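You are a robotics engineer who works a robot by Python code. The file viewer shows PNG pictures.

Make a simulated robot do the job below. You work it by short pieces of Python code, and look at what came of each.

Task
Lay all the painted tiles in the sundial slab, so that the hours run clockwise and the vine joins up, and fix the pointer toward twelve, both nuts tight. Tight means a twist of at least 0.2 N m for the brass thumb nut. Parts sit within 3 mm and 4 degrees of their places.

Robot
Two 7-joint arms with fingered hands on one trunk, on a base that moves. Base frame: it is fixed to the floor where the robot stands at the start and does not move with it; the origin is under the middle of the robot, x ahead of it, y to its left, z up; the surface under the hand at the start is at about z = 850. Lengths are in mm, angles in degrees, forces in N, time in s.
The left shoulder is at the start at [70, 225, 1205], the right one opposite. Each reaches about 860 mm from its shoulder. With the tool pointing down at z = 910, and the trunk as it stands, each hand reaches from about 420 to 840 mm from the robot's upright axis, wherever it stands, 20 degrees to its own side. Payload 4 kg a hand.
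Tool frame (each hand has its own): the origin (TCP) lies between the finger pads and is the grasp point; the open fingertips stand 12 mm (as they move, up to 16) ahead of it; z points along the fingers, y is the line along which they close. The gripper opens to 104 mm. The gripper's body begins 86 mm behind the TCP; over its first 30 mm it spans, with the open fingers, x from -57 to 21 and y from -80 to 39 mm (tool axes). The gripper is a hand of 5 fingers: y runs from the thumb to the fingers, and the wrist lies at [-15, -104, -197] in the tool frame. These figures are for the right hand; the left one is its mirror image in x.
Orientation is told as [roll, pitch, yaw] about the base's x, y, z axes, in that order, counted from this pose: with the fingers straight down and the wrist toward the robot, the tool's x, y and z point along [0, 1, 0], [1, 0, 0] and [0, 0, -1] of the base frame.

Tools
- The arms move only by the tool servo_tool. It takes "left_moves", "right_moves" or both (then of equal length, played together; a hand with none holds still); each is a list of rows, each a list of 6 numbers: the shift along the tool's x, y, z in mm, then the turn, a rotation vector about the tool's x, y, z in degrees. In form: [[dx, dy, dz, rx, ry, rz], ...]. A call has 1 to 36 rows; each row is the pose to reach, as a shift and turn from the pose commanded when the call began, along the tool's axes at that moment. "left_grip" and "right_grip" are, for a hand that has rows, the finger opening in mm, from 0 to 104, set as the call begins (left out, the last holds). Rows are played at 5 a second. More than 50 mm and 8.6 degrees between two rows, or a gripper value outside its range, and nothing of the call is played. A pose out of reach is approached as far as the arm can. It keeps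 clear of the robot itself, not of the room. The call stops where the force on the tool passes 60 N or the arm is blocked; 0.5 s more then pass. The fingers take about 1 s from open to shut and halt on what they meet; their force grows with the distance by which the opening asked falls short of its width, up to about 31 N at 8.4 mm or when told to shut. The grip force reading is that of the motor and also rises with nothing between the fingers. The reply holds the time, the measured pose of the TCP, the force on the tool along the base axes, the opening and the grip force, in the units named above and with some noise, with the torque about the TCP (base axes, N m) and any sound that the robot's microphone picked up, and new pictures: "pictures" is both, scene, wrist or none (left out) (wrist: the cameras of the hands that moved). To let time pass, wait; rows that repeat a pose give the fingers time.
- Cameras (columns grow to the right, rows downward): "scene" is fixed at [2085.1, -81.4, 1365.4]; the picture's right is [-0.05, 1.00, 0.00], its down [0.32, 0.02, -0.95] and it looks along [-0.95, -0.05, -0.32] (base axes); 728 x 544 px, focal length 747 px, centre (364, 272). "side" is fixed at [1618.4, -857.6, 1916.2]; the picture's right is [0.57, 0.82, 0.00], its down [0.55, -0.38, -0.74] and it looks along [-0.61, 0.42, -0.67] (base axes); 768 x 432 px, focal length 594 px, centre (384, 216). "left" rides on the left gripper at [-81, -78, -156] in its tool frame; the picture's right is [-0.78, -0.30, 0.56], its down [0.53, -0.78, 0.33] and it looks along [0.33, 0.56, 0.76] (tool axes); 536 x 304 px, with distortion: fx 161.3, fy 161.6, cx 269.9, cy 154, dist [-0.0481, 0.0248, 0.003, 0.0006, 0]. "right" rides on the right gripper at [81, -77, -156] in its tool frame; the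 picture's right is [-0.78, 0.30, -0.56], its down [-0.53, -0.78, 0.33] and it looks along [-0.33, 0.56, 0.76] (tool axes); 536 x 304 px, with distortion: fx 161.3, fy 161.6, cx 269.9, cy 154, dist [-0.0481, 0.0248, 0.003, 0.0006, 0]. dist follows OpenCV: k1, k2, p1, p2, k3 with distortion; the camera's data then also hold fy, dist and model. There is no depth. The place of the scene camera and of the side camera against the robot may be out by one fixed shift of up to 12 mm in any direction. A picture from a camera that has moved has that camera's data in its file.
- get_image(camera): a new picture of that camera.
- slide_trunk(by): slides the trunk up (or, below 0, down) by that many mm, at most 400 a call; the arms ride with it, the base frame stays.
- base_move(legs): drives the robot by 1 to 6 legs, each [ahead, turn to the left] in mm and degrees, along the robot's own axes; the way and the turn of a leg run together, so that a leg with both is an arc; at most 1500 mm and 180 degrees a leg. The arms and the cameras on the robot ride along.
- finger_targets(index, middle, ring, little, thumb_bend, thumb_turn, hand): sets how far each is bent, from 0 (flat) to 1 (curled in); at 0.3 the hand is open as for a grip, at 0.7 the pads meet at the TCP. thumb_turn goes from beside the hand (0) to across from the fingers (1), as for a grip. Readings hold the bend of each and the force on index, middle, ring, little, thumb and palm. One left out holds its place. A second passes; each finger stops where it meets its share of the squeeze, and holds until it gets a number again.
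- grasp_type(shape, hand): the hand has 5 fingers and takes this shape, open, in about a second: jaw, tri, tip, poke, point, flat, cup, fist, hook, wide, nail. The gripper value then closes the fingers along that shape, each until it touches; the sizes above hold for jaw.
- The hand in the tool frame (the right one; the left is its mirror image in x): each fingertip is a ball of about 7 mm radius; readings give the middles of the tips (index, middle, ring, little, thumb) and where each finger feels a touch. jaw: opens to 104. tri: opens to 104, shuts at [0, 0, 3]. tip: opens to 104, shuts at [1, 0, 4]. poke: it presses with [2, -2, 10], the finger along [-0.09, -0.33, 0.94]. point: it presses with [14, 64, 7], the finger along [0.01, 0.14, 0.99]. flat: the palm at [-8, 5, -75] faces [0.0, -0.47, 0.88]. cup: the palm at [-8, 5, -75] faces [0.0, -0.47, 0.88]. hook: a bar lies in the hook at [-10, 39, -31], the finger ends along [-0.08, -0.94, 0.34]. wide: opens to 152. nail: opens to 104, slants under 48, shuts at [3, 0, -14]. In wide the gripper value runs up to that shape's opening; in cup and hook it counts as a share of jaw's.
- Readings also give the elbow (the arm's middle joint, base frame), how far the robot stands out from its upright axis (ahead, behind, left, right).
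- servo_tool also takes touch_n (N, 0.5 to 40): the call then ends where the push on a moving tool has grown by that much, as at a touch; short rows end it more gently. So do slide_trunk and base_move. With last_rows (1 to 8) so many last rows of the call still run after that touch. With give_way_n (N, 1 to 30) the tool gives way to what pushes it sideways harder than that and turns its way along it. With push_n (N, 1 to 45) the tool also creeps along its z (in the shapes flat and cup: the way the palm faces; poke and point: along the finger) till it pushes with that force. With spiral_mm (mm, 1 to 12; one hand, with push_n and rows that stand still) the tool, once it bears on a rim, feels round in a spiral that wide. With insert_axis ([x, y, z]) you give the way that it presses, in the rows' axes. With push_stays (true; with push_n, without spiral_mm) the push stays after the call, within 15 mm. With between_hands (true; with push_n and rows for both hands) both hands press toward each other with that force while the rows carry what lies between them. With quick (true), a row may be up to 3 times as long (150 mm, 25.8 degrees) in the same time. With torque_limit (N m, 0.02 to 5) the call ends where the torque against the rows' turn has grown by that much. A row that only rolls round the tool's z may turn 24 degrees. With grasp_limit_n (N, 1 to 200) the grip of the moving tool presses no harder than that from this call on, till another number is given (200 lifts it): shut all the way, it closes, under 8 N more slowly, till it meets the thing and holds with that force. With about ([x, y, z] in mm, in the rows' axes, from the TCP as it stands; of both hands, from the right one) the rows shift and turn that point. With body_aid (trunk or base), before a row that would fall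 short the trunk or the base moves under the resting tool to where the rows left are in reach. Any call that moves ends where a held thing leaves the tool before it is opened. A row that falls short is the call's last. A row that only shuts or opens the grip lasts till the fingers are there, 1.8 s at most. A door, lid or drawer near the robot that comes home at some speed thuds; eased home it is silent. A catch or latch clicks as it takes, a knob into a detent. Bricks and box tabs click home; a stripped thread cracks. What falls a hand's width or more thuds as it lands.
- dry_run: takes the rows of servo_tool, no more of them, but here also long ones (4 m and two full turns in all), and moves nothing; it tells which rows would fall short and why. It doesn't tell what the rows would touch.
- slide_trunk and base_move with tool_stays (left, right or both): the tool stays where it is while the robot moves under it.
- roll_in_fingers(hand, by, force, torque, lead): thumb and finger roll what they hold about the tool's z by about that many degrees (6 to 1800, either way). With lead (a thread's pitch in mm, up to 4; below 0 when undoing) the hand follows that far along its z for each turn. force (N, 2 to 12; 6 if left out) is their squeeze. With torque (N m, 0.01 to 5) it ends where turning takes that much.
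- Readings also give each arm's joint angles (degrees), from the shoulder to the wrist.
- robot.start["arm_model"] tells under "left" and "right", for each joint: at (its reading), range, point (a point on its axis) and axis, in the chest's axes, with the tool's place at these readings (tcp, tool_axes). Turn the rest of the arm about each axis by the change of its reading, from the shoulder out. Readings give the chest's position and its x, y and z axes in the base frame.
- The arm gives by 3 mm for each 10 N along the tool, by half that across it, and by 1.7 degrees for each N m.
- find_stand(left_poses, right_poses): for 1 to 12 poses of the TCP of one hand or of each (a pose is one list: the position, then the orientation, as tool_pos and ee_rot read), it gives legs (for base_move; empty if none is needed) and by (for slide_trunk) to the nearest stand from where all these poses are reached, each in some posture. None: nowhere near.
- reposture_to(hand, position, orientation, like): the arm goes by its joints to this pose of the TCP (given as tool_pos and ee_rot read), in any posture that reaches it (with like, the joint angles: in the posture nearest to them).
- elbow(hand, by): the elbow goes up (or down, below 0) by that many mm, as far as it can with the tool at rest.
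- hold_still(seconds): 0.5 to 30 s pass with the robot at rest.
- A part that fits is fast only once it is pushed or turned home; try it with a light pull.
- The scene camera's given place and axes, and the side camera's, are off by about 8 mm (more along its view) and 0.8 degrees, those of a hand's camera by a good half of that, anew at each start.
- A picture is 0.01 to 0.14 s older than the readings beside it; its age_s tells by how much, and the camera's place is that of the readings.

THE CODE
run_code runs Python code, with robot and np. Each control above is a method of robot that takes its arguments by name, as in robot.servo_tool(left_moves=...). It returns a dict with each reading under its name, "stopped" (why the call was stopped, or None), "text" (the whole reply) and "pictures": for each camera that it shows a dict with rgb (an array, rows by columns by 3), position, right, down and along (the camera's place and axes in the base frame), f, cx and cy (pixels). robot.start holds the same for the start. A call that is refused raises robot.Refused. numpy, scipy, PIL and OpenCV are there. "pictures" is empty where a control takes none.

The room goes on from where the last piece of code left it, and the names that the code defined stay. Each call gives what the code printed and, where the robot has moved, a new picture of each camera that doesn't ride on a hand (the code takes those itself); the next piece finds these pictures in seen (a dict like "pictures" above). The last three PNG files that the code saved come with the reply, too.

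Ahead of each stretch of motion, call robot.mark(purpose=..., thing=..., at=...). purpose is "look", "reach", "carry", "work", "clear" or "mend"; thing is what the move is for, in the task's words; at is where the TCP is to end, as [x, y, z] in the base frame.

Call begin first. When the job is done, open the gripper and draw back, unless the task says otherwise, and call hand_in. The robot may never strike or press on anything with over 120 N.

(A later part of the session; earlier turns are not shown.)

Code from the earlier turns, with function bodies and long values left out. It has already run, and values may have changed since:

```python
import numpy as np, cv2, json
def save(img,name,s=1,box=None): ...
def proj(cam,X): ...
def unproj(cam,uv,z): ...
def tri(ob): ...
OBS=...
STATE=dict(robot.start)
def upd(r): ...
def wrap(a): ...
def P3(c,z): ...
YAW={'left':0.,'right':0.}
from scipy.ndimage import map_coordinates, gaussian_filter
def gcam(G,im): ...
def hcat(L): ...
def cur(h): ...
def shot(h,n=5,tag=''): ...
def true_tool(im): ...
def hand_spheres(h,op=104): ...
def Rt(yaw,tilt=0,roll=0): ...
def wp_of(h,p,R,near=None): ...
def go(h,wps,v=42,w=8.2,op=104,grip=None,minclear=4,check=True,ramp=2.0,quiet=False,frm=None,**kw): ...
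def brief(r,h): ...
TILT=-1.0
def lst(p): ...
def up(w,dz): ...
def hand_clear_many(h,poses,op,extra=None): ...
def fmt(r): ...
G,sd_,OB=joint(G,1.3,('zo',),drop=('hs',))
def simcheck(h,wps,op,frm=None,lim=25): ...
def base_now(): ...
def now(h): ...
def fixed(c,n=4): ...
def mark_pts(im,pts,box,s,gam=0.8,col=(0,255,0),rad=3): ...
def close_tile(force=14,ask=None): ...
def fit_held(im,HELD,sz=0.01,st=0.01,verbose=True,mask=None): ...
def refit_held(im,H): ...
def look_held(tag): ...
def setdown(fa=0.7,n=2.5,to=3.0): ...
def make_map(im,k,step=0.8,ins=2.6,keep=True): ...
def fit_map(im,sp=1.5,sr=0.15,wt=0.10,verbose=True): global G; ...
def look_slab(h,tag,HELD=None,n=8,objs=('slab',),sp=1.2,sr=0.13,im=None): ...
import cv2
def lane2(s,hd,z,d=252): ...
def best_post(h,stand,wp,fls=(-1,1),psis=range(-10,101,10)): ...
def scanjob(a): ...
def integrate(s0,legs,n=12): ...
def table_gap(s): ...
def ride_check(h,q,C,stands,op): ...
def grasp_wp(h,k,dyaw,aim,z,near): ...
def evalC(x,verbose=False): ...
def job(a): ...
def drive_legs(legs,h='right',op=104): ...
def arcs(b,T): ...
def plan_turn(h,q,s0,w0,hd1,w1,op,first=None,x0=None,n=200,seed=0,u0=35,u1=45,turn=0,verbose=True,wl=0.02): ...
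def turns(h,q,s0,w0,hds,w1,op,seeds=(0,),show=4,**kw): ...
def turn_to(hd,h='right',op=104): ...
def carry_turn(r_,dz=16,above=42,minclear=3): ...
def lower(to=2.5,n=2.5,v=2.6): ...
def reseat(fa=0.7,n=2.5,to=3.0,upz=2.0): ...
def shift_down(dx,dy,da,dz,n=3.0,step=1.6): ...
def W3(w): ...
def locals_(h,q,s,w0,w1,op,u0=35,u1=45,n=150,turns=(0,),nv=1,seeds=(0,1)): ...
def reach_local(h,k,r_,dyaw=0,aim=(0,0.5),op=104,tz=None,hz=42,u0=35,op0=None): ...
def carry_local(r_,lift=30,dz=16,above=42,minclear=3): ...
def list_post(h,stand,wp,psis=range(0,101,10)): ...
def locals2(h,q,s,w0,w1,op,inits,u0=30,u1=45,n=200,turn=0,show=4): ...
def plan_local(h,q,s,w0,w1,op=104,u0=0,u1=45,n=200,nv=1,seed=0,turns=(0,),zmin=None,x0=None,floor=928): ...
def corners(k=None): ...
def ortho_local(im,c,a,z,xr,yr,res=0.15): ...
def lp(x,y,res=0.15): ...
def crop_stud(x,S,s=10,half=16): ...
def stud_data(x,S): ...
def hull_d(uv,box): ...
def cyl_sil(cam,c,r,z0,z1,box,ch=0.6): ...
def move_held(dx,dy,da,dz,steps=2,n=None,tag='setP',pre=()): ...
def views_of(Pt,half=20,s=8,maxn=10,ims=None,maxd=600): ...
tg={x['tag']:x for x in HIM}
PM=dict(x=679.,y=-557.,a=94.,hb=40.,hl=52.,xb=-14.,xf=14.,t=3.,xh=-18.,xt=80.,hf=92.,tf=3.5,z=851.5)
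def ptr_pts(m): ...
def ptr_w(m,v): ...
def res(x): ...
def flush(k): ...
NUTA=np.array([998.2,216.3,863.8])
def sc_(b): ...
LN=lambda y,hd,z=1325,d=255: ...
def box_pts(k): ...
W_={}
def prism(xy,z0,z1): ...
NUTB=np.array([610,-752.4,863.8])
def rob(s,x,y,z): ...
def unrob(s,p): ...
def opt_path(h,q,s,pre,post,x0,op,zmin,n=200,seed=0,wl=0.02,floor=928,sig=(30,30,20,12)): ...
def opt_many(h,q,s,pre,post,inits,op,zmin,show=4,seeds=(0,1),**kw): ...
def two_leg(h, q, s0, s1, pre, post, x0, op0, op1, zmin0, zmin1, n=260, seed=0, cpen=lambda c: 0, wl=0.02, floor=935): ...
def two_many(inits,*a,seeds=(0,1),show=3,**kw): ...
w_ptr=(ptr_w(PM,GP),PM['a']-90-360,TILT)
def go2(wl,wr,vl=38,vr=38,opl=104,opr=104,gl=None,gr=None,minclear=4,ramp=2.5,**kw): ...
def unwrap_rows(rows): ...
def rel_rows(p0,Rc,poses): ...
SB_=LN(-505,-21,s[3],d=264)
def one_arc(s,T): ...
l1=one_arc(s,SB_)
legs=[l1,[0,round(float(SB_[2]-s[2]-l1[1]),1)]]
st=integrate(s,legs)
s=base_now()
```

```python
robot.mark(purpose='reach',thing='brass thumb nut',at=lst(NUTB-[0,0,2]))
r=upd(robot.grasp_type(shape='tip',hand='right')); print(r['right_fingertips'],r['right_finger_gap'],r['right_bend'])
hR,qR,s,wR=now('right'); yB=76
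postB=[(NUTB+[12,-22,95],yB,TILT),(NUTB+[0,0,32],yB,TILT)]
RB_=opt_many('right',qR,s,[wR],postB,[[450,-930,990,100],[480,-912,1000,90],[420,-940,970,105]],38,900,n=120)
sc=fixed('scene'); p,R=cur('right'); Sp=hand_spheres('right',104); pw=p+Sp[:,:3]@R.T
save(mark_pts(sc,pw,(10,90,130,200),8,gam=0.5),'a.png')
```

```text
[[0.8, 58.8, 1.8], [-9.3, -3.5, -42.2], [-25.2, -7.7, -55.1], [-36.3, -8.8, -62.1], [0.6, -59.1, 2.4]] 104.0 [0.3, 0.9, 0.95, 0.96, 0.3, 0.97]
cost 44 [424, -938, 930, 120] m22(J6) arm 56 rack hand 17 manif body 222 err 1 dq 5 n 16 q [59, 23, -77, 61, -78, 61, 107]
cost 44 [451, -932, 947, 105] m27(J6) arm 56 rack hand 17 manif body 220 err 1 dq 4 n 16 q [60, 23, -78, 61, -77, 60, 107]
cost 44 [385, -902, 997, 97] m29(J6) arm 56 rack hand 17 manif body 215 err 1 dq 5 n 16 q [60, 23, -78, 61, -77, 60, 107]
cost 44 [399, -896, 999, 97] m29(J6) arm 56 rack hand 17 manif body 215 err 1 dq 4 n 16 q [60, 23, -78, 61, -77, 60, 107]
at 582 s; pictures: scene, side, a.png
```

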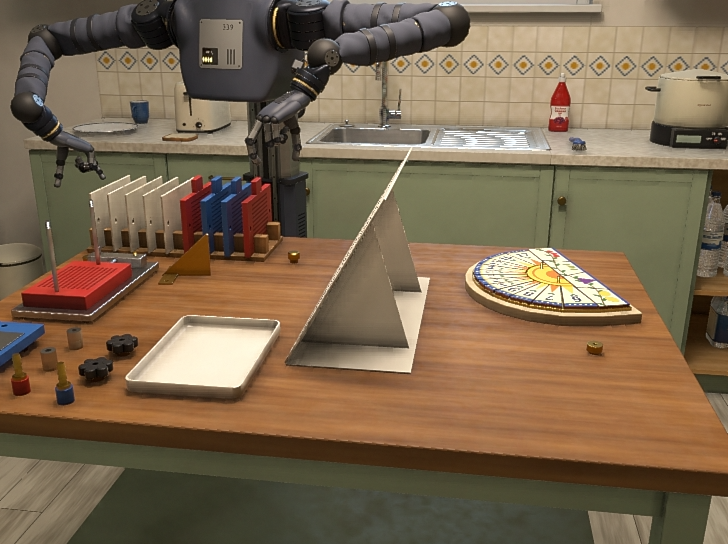

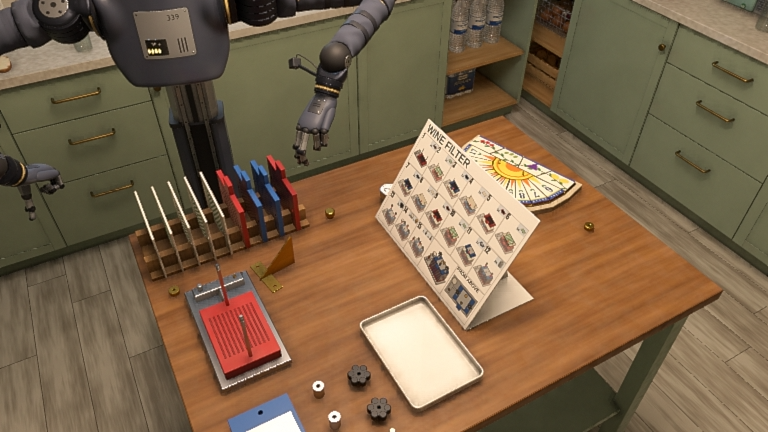

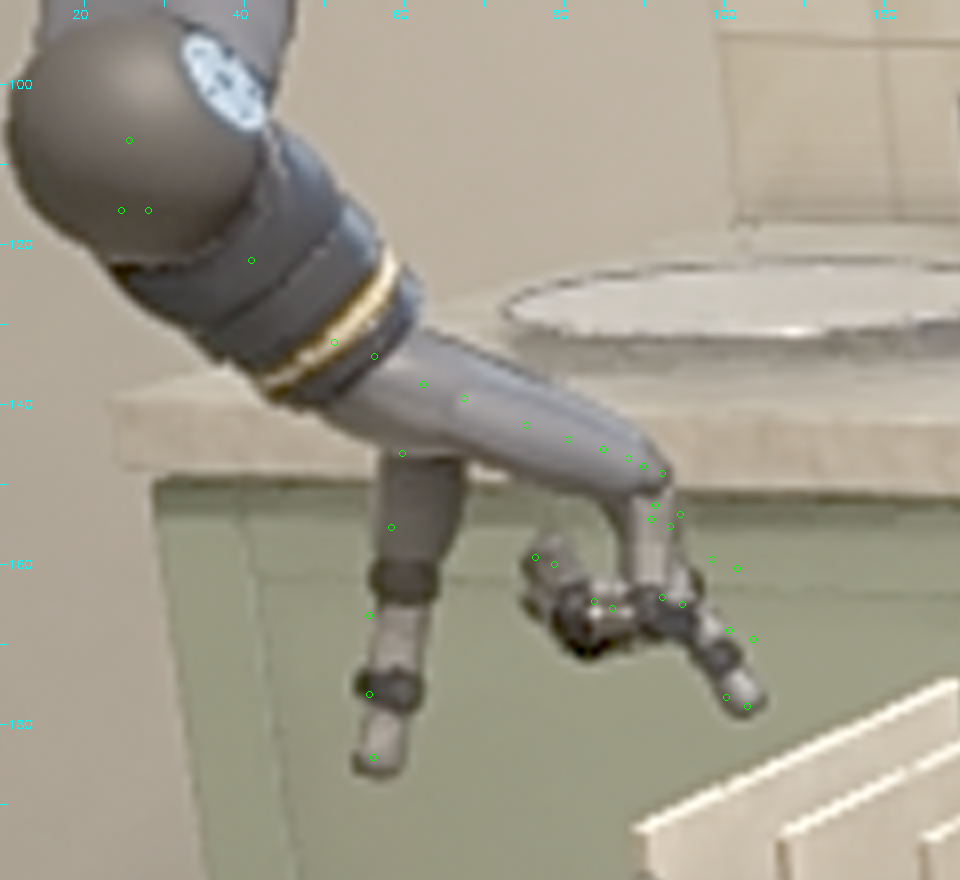

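```python
if 'hand_spheres0' not in globals(): hand_spheres0=hand_spheres
SHAPE={'right':'tip','left':'tri'}
def hand_spheres(h,op=104):
    S=hand_spheres0('right',op).copy(); y=op/2+7
    if SHAPE[h]=='tip':
        S[0]=[1,y,3.5,7.5]; S[1]=[-9,-3.5,-42,8]; S[3]=[3,y+5,-18,9]; S[4]=[6,max(y+3,42),-42,11]
        S[7]=[-10,10,-30,9]; S[8]=[-10,32,-36,10]
    if SHAPE[h]=='jaw':
        for i,x,dz in ((11,-28,-3),(16,-43,-18)):
            S[i]=[x,y+1,3.5+dz,7.5]; S[i+1]=[x,y+5,-18+dz*.7,9]; S[i+2]=[x,max(y+3,45),-42+dz*.4,11]
    if h=='left': S[:,0]*=-1
    return S
for yaw in (60,66,72,78,84): print(yaw,hand_clear_many('right',[(NUTB-[0,0,2],Rt(yaw,TILT))],38),end=' ')
yB=72; path=[(np.array([440,-930,950.]),106,TILT),(NUTB+[5,-40,85],yB+3,TILT),(NUTB+[0,0,30],yB,TILT)]
print(fmt(simcheck('right',path,38)))
r=go('right',path,v=38,ramp=2.5,op=38,grip=38,minclear=8)
im=shot('right',8,'hovernutB'); print(r['right_fingertips'])
save(mark_pts(im,np.array([NUTB]),(190,130,330,250),8),'a.png')
```

```text
60 (np.float64(-0.6617168876292681), 'press') 66 (np.float64(1.3817855171041629), 'press') 72 (np.float64(2.317479999374086), 'manif') 78 (np.float64(2.317479999374086), 'manif') 84 (np.float64(2.317479999374086), 'manif') m27(J6) arm 55 rack hand 115 rackfoot body 220 err 1 dq 5 n 15 q [59, 24, -78, 63, -78, 57, 111]
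rows 16 clear (11.3, 'press', 0.98) t 585.3  | [ 610.7 -752.3  893.9] yaw 72.2 read [608.6, -750.2, 895.7] F [0.5, 0.8, -0.3] gap 38.5 ff [0.0, 0.0, 0.0] q [ 60  24 -79  63 -78  58 111] elb [ 302 -935 1174] ['stops so far: 1']
[[0.1, 25.9, 4.1], [-9.4, -3.9, -47.8], [-25.2, -7.7, -55.1], [-36.3, -8.8, -62.1], [0.1, -26.9, 3.7]]
at 585 s; pictures: scene, side, a.png
```

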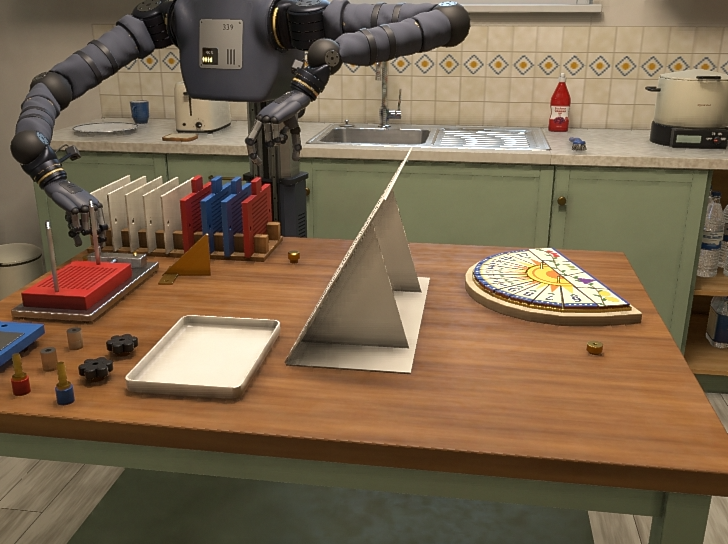

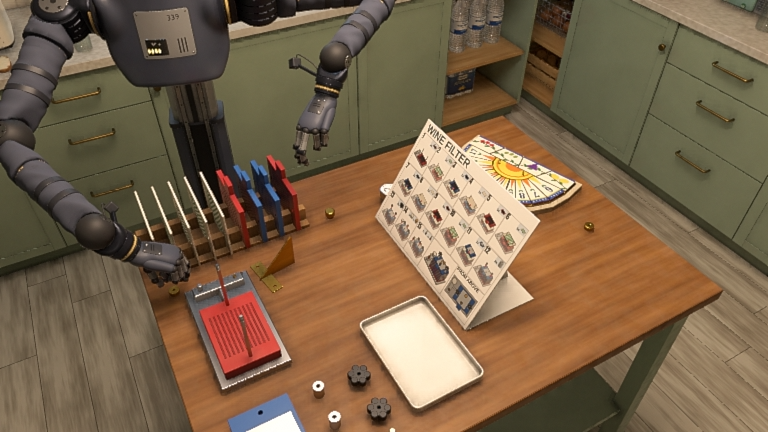

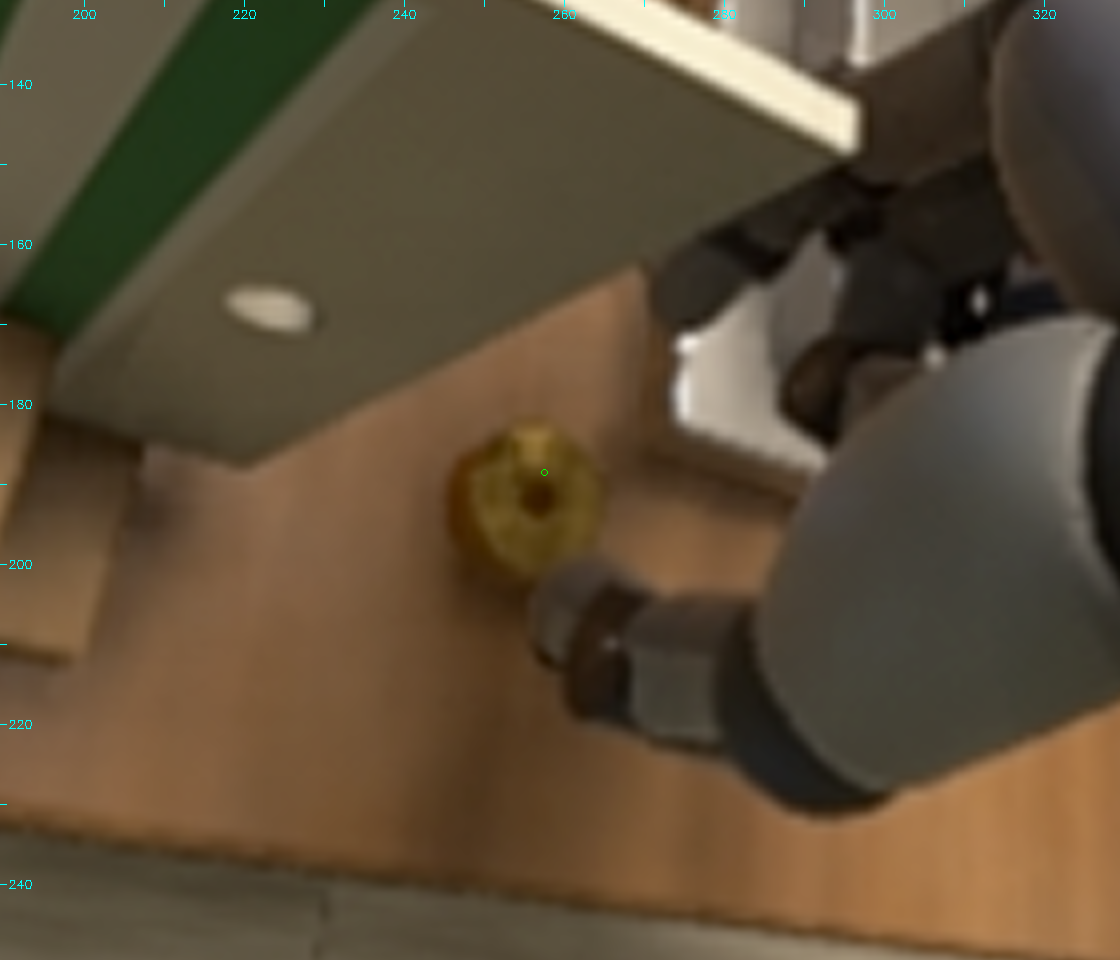

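```python
cam=gcam(G,im); print('plate corner px',np.round(proj(cam,W_['plateTF']),1),'press corner',np.round(unproj(cam,np.array([274.2,182.0]),867.2),1))
cB=unproj(cam,np.array([256.6,191.3]),863.8); print(cB)
def ortho_c(im,c,z,half=22,res=0.06,gam=0.6,circles=()):
    O_,X,Y=ortho_local(im,np.array(c[:2]),0,z,(-half,half),(-half,half),res); v=(255*np.clip(O_/max(O_.max(),1),0,1)**gam).astype(np.uint8).copy()
    for (cc,rr) in circles: cv2.circle(v,(int(round((half-(cc[1]-c[1]))/res)),int(round((half-(cc[0]-c[0]))/res))),int(round(rr/res)),(0,255,0),1)
    return v
vA=ortho_c(tg['touchP8'],NUTA,863.8,circles=[(NUTA,12),(NUTA,3)])
save(np.hstack([ortho_c(im,cB,863.8,circles=[(cB,12),(cB,3)]),vA]),'a.png')
Rg=Rt(yB,TILT); Sp=hand_spheres('right',38); pw=cB-[0,0,2]+Sp[:,:3]@Rg.T
for k_ in ('rack','manif','spigot','press'):
    A_=OBS[k_]; d=(pw@A_[:,:3].T+A_[:,3]).max(1)-Sp[:,3]; i=np.argsort(d)[:3]; print(k_,[(np.round(Sp[j]).astype(int).tolist(),round(d[j],1)) for j in i])
```

```text
plate corner px [296.9 139.6] press corner [ 634.2 -739.6  867.2]
[ 608.89173207 -756.21830394  863.8       ]
rack [([9, -32, -90, 18], np.float64(13.9)), ([6, -40, -68, 15], np.float64(18.1)), ([0, -50, -128, 23], np.float64(18.4))]
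manif [([-28, 30, -40, 11], np.float64(3.8)), ([-44, 30, -40, 11], np.float64(7.5)), ([-10, 32, -36, 10], np.float64(16.3))]
spigot [([-10, 46, -62, 11], np.float64(18.7)), ([-44, 30, -40, 11], np.float64(20.2)), ([-44, 30, -65, 11], np.float64(20.6))]
press [([3, 31, -18, 9], np.float64(5.1)), ([1, 26, 4, 8], np.float64(5.4)), ([-10, 10, -30, 9], np.float64(11.0))]
at 585 s; pictures: a.png
```

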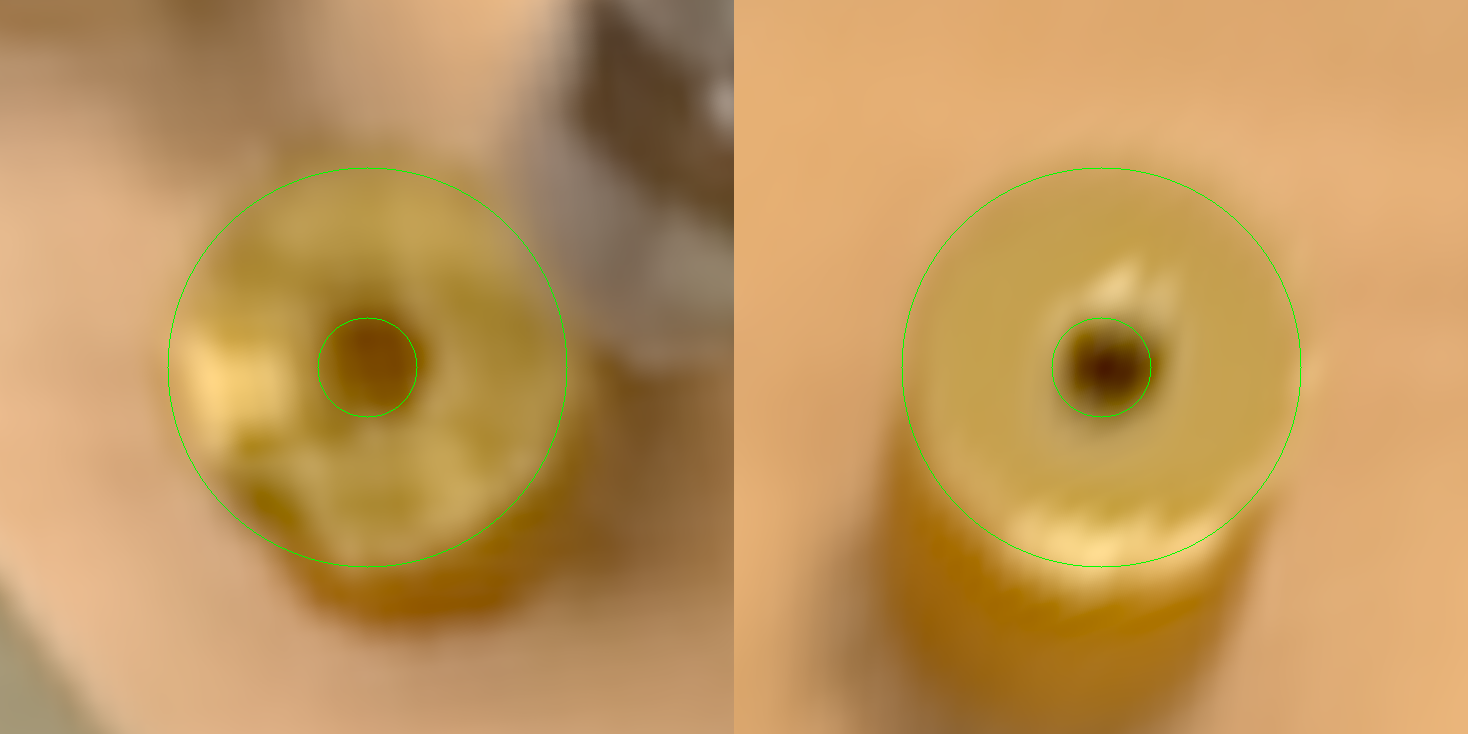

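```python
cB=cB+[0.5,-0.4,0]; h='right'
w=lambda z:(P3(cB[:2],z),yB,TILT)
r=go(h,[w(880),w(858.5)],v=4.6,ramp=1.3,touch_n=2.0,frm=true_tool(im),op=38,minclear=-2,check=False)
print(r['right_touch'],r['right_fingertips'])
im2=shot(h,8,'downnutB'); p,R=true_tool(im2); print('nut in tool',np.round(R.T@(cB-p),2))
save(mark_pts(im2,np.array([cB]),(225,150,315,230),11,gam=0.6),'a.png')
```

```text
rows 9 clear (4.1, 'manif', 0.8) t 587.7 stopped in row 9 (right hand): the force on the tool changed by as much as was asked; the  | [ 609.2 -755.7  860.3] yaw 71.7 read [608.6, -754.7, 861.6] F [-0.4, 0.1, 1.2] gap 39.0 ff [0.1, 0.1, 0.5] q [ 57  22 -78  58 -78  56 107] elb [ 303 -924 1163] ['stops so far: 1']
[None, None, None, None, [4.3, -30.9, 12.1]] [[0.1, 25.9, 4.1], [-9.4, -3.9, -47.8], [-25.2, -7.7, -55.1], [-36.3, -8.8, -62.1], [0.1, -26.9, 3.7]]
nut in tool [-0.51 -0.8  -3.5 ]
at 588 s; pictures: scene, side, a.png
```

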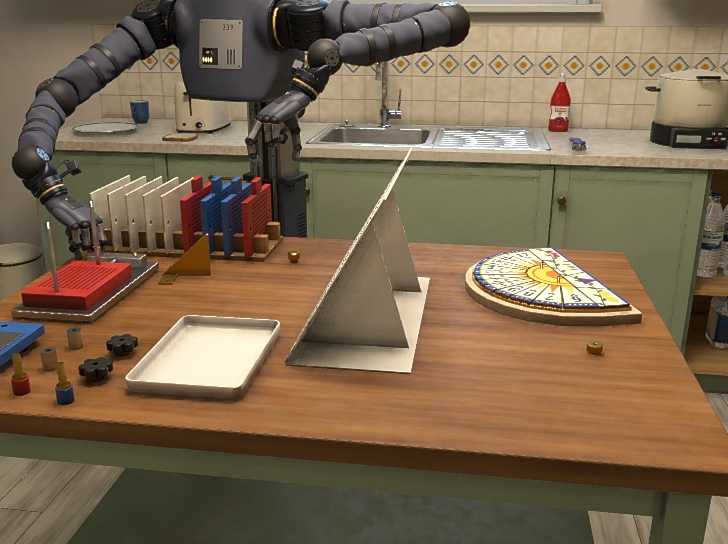

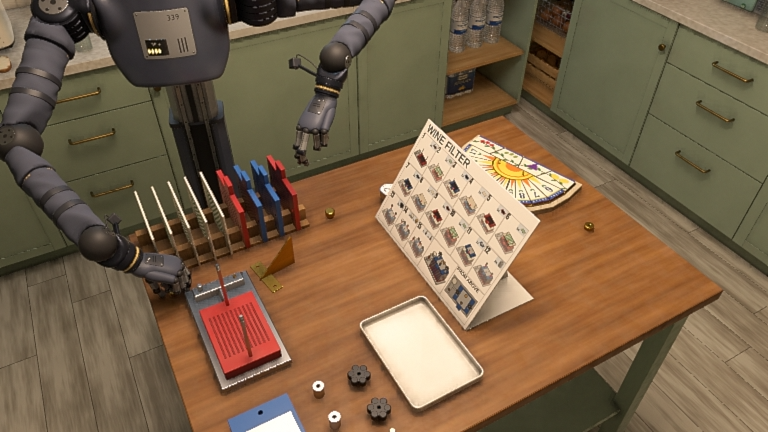

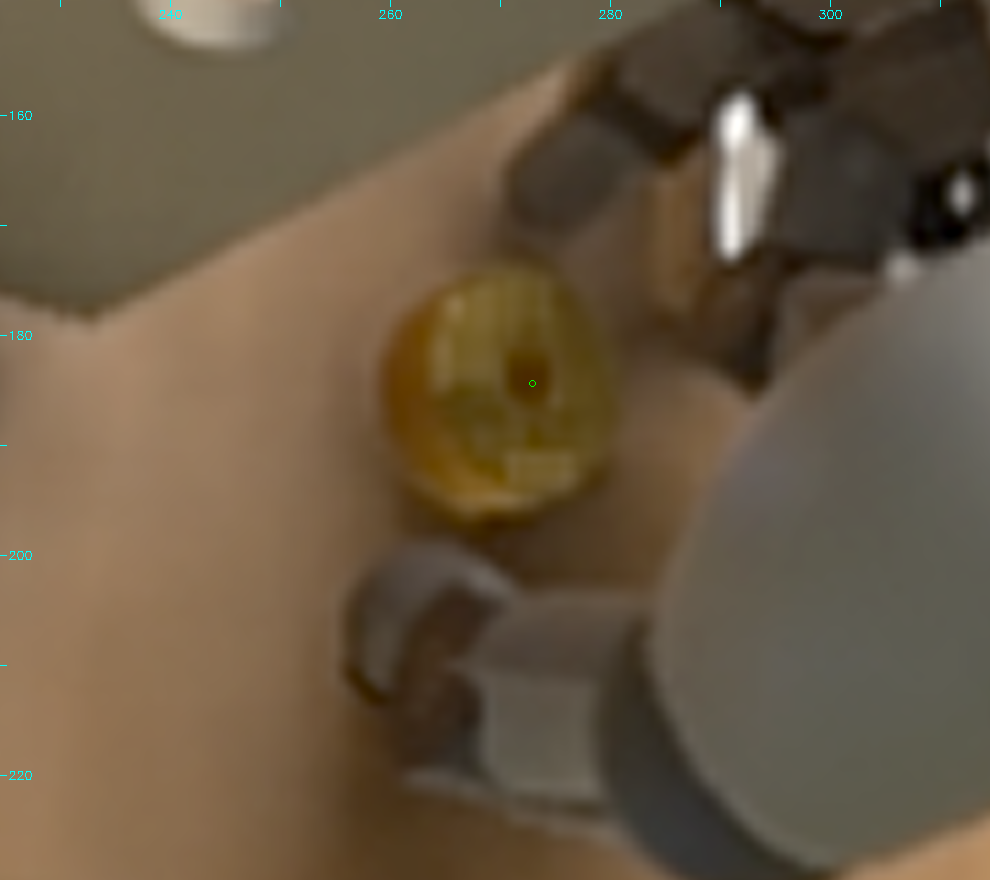

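```python
def tool_cam(im):
    cam=dict(gcam(G,im)); p,R=true_tool(im)
    for k_ in ('right','down','along'): cam[k_]=R.T@np.array(cam[k_])
    cam['position']=R.T@(np.array(cam['position'])-p); return cam
def ray_at(cam,uv,z): return unproj(cam,np.array(uv,float),z)
def dark_spot(im,uv,rad=3.6,ch=1,it=3):
    u,v=uv; I=im['rgbf'][...,ch]
    for _ in range(it):
        xs,ys=np.meshgrid(np.arange(u-7,u+7.01,.25),np.arange(v-7,v+7.01,.25)); f=map_coordinates(I,[ys,xs],order=3); rr=np.hypot(xs-u,ys-v)
        bg=np.percentile(f[(rr>rad)&(rr<rad+1.5)],30); mn=f[rr<rad].min(); w=np.clip((bg-f)/(bg-mn)-0.3,0,1)*(rr<rad+0.5); u,v=(w*xs).sum()/w.sum(),(w*ys).sum()/w.sum()
    return np.array([u,v])
tc=tool_cam(im2); uv=dark_spot(im2,(272.4,184)); uv1=dark_spot(im,(256.6,191.3)); print(uv,uv1,tc['position'])
for z in (-3.5,-2,-1,0): print(z,np.round(ray_at(tc,uv,z),2))
print(tri([(gcam(G,im),uv1),(gcam(G,im2),uv)]))
tp=np.array(STATE['right_fingertips'])[[0,4]]; th=np.linspace(0,2*np.pi,16,endpoint=False)
ring=lambda c,r:np.c_[c[0]+r*np.cos(th),c[1]+r*np.sin(th),np.full(16,c[2])]
p,R=true_tool(im2); out=[]
for z in (-3.0,-1):
    c=ray_at(tc,uv,z); pts=np.vstack([ring(c,12.5),ring(c+[0,0,12.3],12.5),tp]); out.append(mark_pts(im2,p+pts@R.T,(245,155,295,220),14,gam=0.5,rad=2))
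save(hcat(out),'a.png')
```

```text
[272.58304657 183.96268903] [256.94139955 191.73809471] [  84.27601145  -77.9523138  -155.54444236]
-3.5 [ 0.03 -0.58 -3.5 ]
-2 [-0.8   0.18 -2.  ]
-1 [-1.36  0.69 -1.  ]
0 [-1.91  1.2   0.  ]
(array([ 609.95324249, -756.1246783 ,  862.59991478]), [array([-0.1, -0.2]), array([0.1, 0.3])])
at 588 s; pictures: a.png
```

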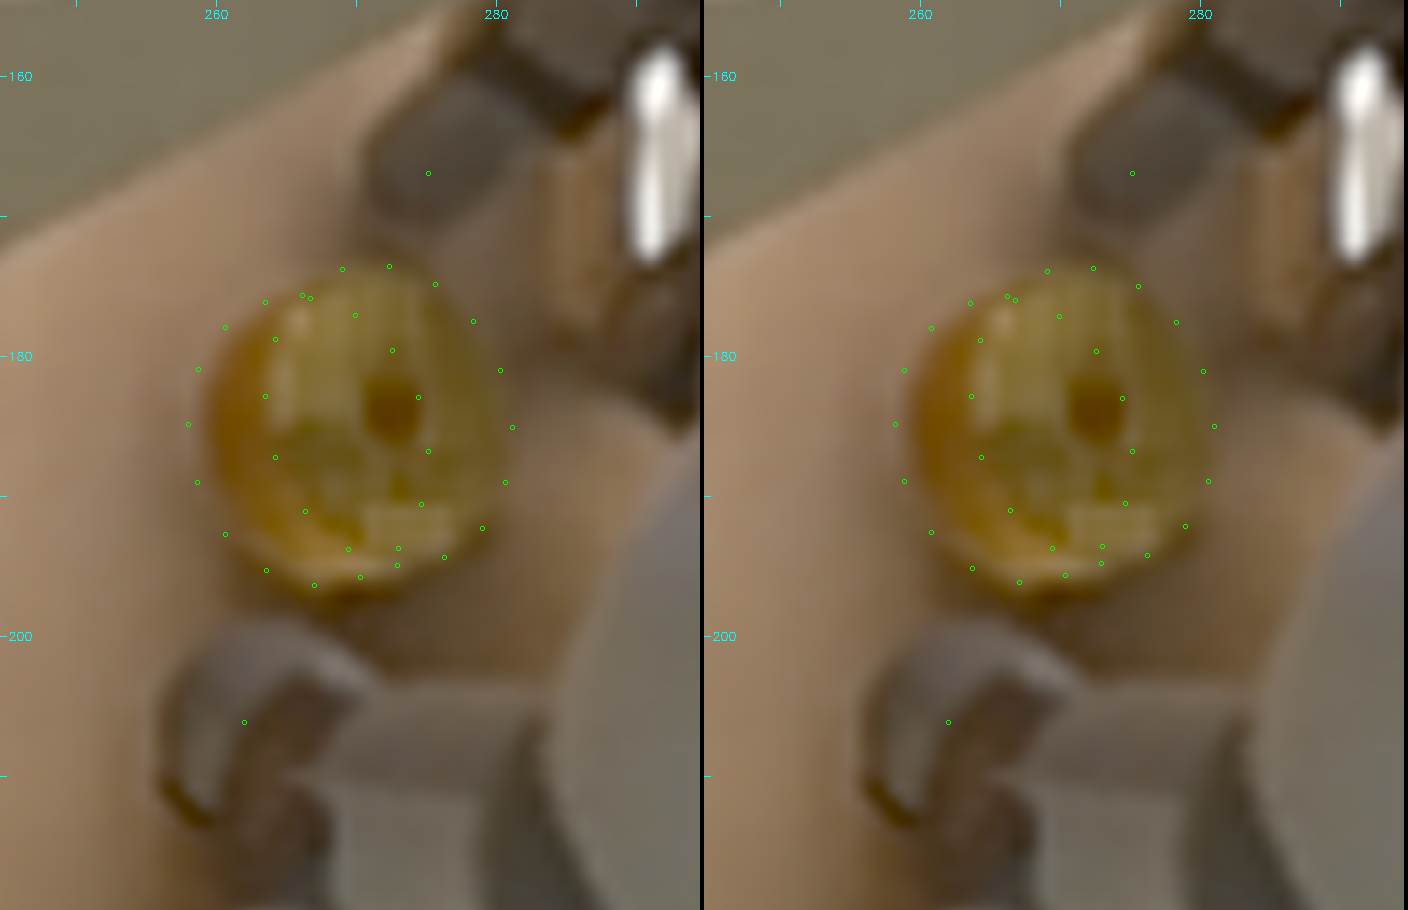

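```python
r=upd(robot.servo_tool(right_moves=[[-0.5,0,-0.5,0,0,0]]*3,right_grip=14,grasp_limit_n=9)); brief(r,'right'); print(r['right_touch'],r['right_fingertips'],r['right_grip_force'])
im3=shot('right',8,'closednutB'); tc=tool_cam(im3); uv=dark_spot(im3,(272.4,184)); print(uv,np.round(ray_at(tc,uv,-1.0),2))
save(mark_pts(im3,np.array([cB]),(235,155,305,220),12,gam=0.55),'a.png')
```

```text
t 589.2  | [ 608.3 -757.4  862.1] yaw 71.7 read [608.6, -753.8, 862.7] F [0.1, -0.4, 0.0] gap 21.2 ff [6.9, 0.1, 7.3] q [ 57  22 -78  58 -77  56 106] elb [ 301 -923 1159] ['stops so far: 1']
[[-0.9, 12.2, 3.3], None, None, None, [-0.4, -11.6, 3.4]] [[0.3, 16.0, 3.0], [-7.9, -2.7, -56.5], [-25.2, -6.3, -63.4], [-36.2, -6.2, -68.4], [-0.5, -17.2, 3.3]] 9.0
[272.98043753 183.55752481] [-1.7   1.42 -1.  ]
at 589 s; pictures: scene, side, a.png
```

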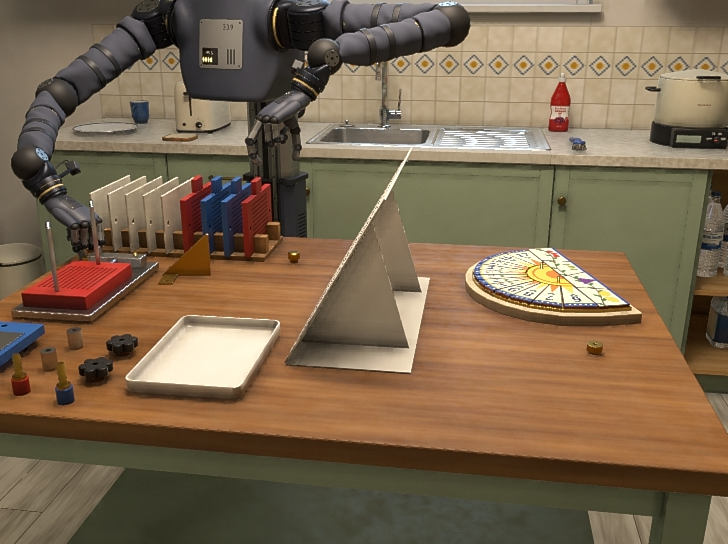

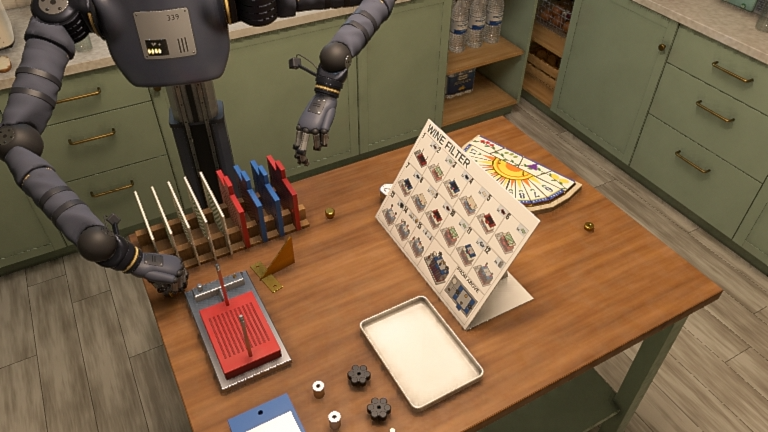

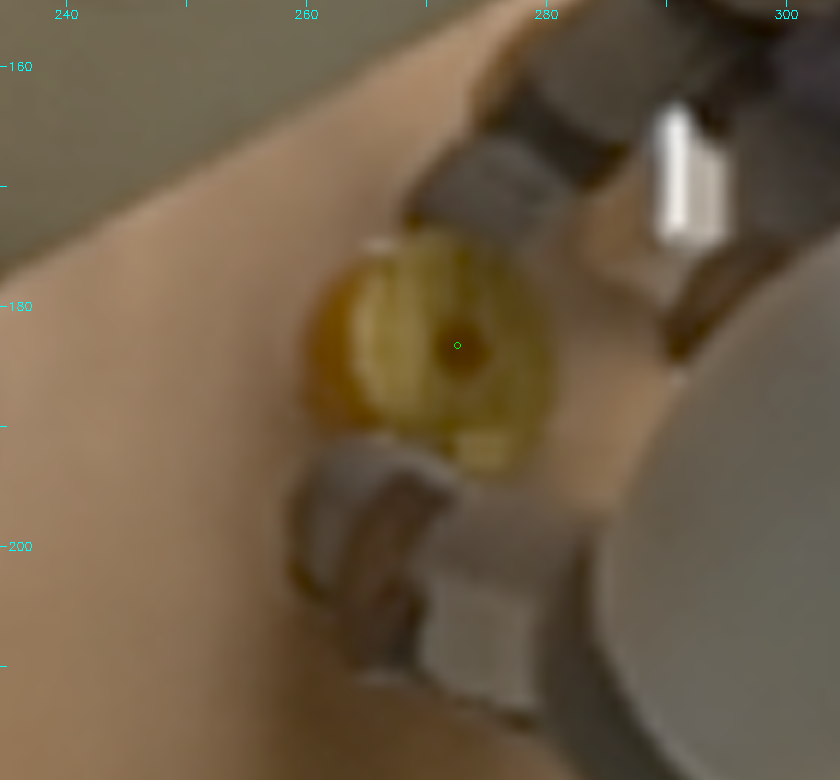

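```python
hR,qR,s,wR=now('right')
PKR=(rob(s,275,-345,985),s[2]+97,TILT)
path=[up(wR,28),(NUTB+[0,-45,85],wR[1]+1,TILT),(np.array([470,-915,975.]),s[2]+95,TILT),PKR]
print(fmt(simcheck('right',path,24)))
robot.mark(purpose='carry',thing='brass thumb nut',at=lst(PKR[0]))
r=go('right',path,v=34,ramp=3,op=24,minclear=2); print(r['right_touch'])
im4=shot('right',8,'heldnutB'); tc=tool_cam(im4); uv=dark_spot(im4,(273,183.6)); print(uv,np.round(ray_at(tc,uv,-2.5),2))
save(mark_pts(im4,np.array([cB]),(235,155,305,220),12,gam=0.55),'a.png')
```

```text
m32(J4) arm 61 rack hand 7 press body 201 err 1 dq 4 n 16 q [44, 96, -77, 120, -58, 54, 85]
rows 18 clear (6.5, 'press', 0.0) t 593.3  | [ 243.5 -915.3  983.9] yaw 76.2 read [241.9, -914.9, 986.8] F [-0.2, -0.8, -1.1] gap 21.2 ff [6.9, 0.1, 7.2] q [ 42  96 -75 120 -58  54  85] elb [  -36 -1034  1341] ['stops so far: 1']
[[-0.9, 11.6, 3.1], None, None, None, [0.1, -12.7, 3.3]]
[273.08871599 183.71172552] [-1.06  0.55 -2.5 ]
at 593 s; pictures: scene, side, a.png
```

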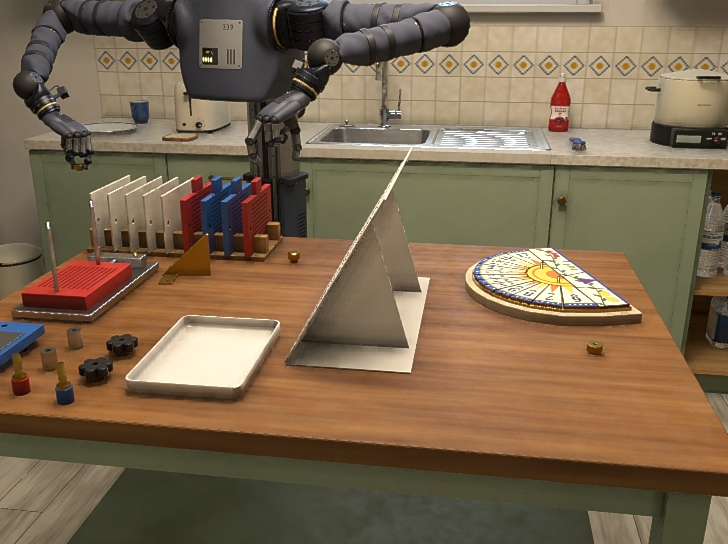

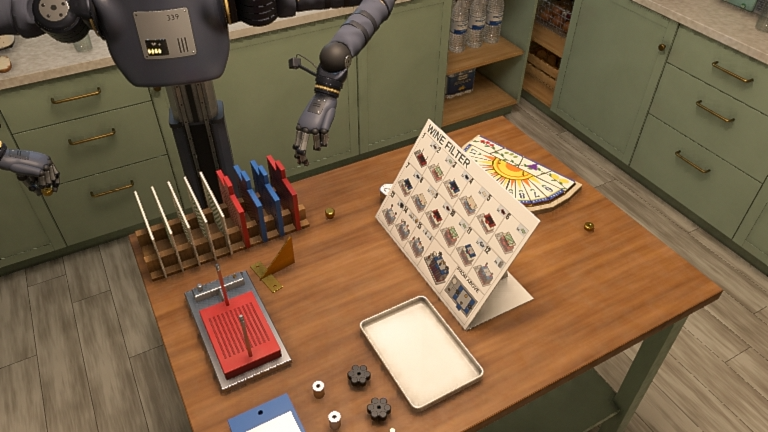

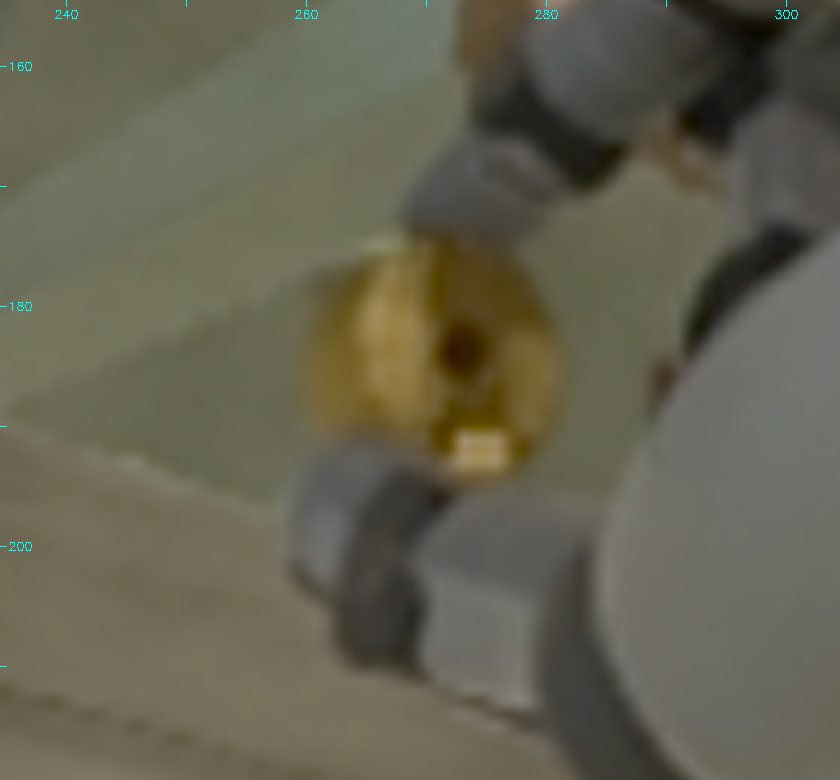

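```python
GP=np.array([32,0,26.]); w_ptr=(ptr_w(PM,GP),PM['a']-90,TILT)
robot.mark(purpose='reach',thing='pointer',at=lst(w_ptr[0]))
r=upd(robot.grasp_type(shape='jaw',hand='left')); SHAPE['left']='jaw'; print(r['left_fingertips'],r['right_finger forces'])
hL,qL,s,wL=now('left')
path=[(np.array([668,-455,1045.]),-22,TILT),(w_ptr[0]+[0,6,105],w_ptr[1]-2,TILT),up(w_ptr,64)]
OBS_ptr=OBS.pop('ptr')
print(fmt(simcheck('left',path,34)),fmt(simcheck('left',path+[w_ptr],34)))
Sp=hand_spheres('left',34); pw=w_ptr[0]+Sp[:,:3]@Rt(*w_ptr[1:]).T
for k_ in ('rack','racktab','manif','rod1','press','nipple','plate'):
    A_=OBS[k_]; d=(pw@A_[:,:3].T+A_[:,3]).max(1)-Sp[:,3]; i=np.argsort(d)[:2]; print(k_,[(np.round(Sp[j]).astype(int).tolist(),round(d[j],1)) for j in i])
```

```text
[[-6.7, 58.3, 3.0], [10.8, 59.6, 3.4], [26.8, 50.9, 1.9], [43.7, 46.9, -15.6], [0.1, -58.8, 1.0]] [6.8, 0.0, 0.0, 0.0, 7.2, 0.0]
Traceback (most recent call last):
  File "code248", line 7, in <module>
    print(fmt(simcheck('left',path,34)),fmt(simcheck('left',path+[w_ptr],34)))
                                            ~~~~~~~~^^^^^^^^^^^^^^^^^^^^^^^^
Exception: sim: m19(J4) arm 21 racktab hand 55 racktab body 162 err 1 dq 10 n 11 q [58, 36, -93, 96, 21, -77, 102]
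at 594 s; pictures: scene, side
```

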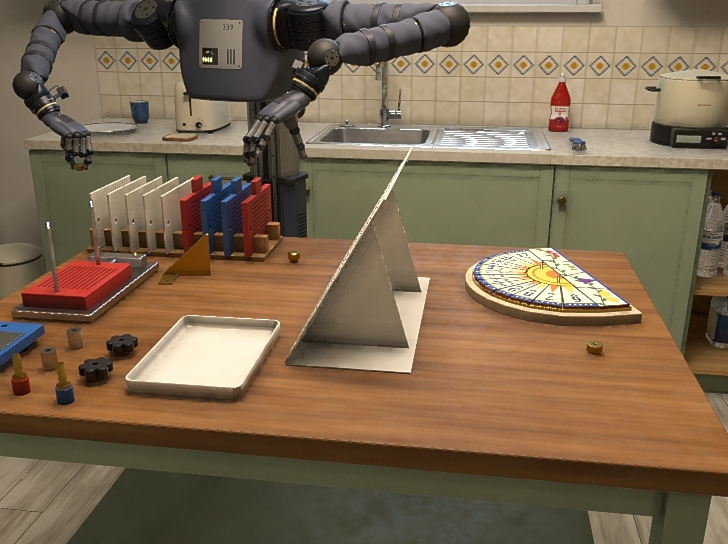

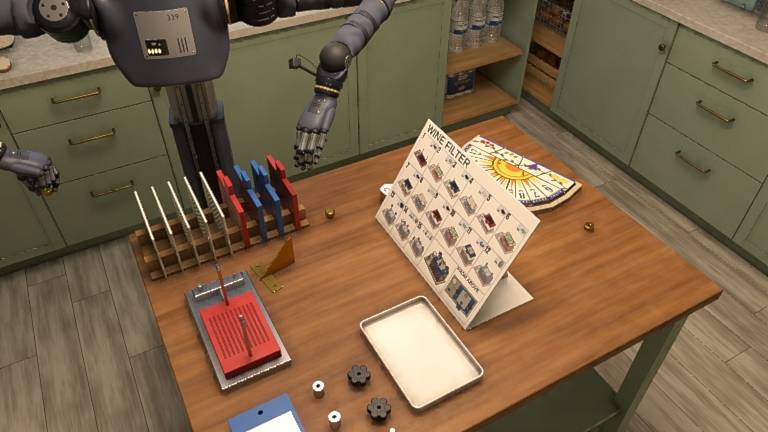

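```python
print(fmt(simcheck('left',path,34)))
Sp=hand_spheres('left',34); pw=w_ptr[0]+Sp[:,:3]@Rt(*w_ptr[1:]).T
for k_ in ('rack','racktab','manif','rod1','press','nipple','plate'):
    A_=OBS[k_]; d=(pw@A_[:,:3].T+A_[:,3]).max(1)-Sp[:,3]; i=np.argsort(d)[:2]; print(k_,[(np.round(Sp[j]).astype(int).tolist(),round(float(d[j]),1)) for j in i])
OBS['ptr']=OBS_ptr
r=go('left',path,v=34,ramp=2.5,op=34,grip=34,minclear=3); print(r['left_fingertips'])
OBS.pop('ptr')
ip1=shot('left',8,'hoverptr'); P_=ptr_pts(PM); pw=np.array([ptr_w(PM,v) for v in P_.values()]); uv=proj(gcam(G,ip1),pw); print(np.round(uv.min(0)),np.round(uv.max(0)))
save(mark_pts(ip1,pw,(215,125,365,255),8,gam=0.7,rad=2),'a.png')
```

```text
m19(J4) arm 85 racktab hand 55 racktab body 162 err 1 dq 10 n 9 q [63, 39, -90, 104, 27, -84, 100]
rack [([15, -75, -158, 36], 3.2), ([36, -50, -128, 23], 17.5)]
racktab [([15, -104, -197, 42], 18.7), ([15, -75, -158, 36], 52.3)]
manif [([-6, -40, -68, 15], 49.4), ([-3, -34, -42, 11], 57.8)]
rod1 [([-11, 50, -42, 11], 120.0), ([-11, 46, -62, 11], 121.4)]
press [([-3, -34, -42, 11], 46.8), ([-11, 29, -18, 9], 52.5)]
nipple [([-9, -32, -90, 18], 68.4), ([0, -25, -112, 23], 69.9)]
plate [([0, 5, -95, 20], 61.0), ([-11, 32, -82, 12], 63.1)]
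rows 12 clear (15.3, 'ptr', 0.97) t 597.5  | [ 679.3 -526.8  941.1] yaw 5.0 read [679.0, -526.7, 940.8] F [0.4, -0.2, 0.8] gap 34.2 ff [0.0, 0.1, 0.0] q [ 62  39 -89 104  27 -84  99] elb [ 546 -215 1200] ['stops so far: 1']
[[-6.2, 24.0, 4.5], [11.2, 23.8, 3.7], [26.8, 24.1, 0.9], [41.9, 27.3, -12.0], [0.2, -25.0, 3.0]]
[240. 153.] [347. 226.]
at 597 s; pictures: scene, side, a.png
```

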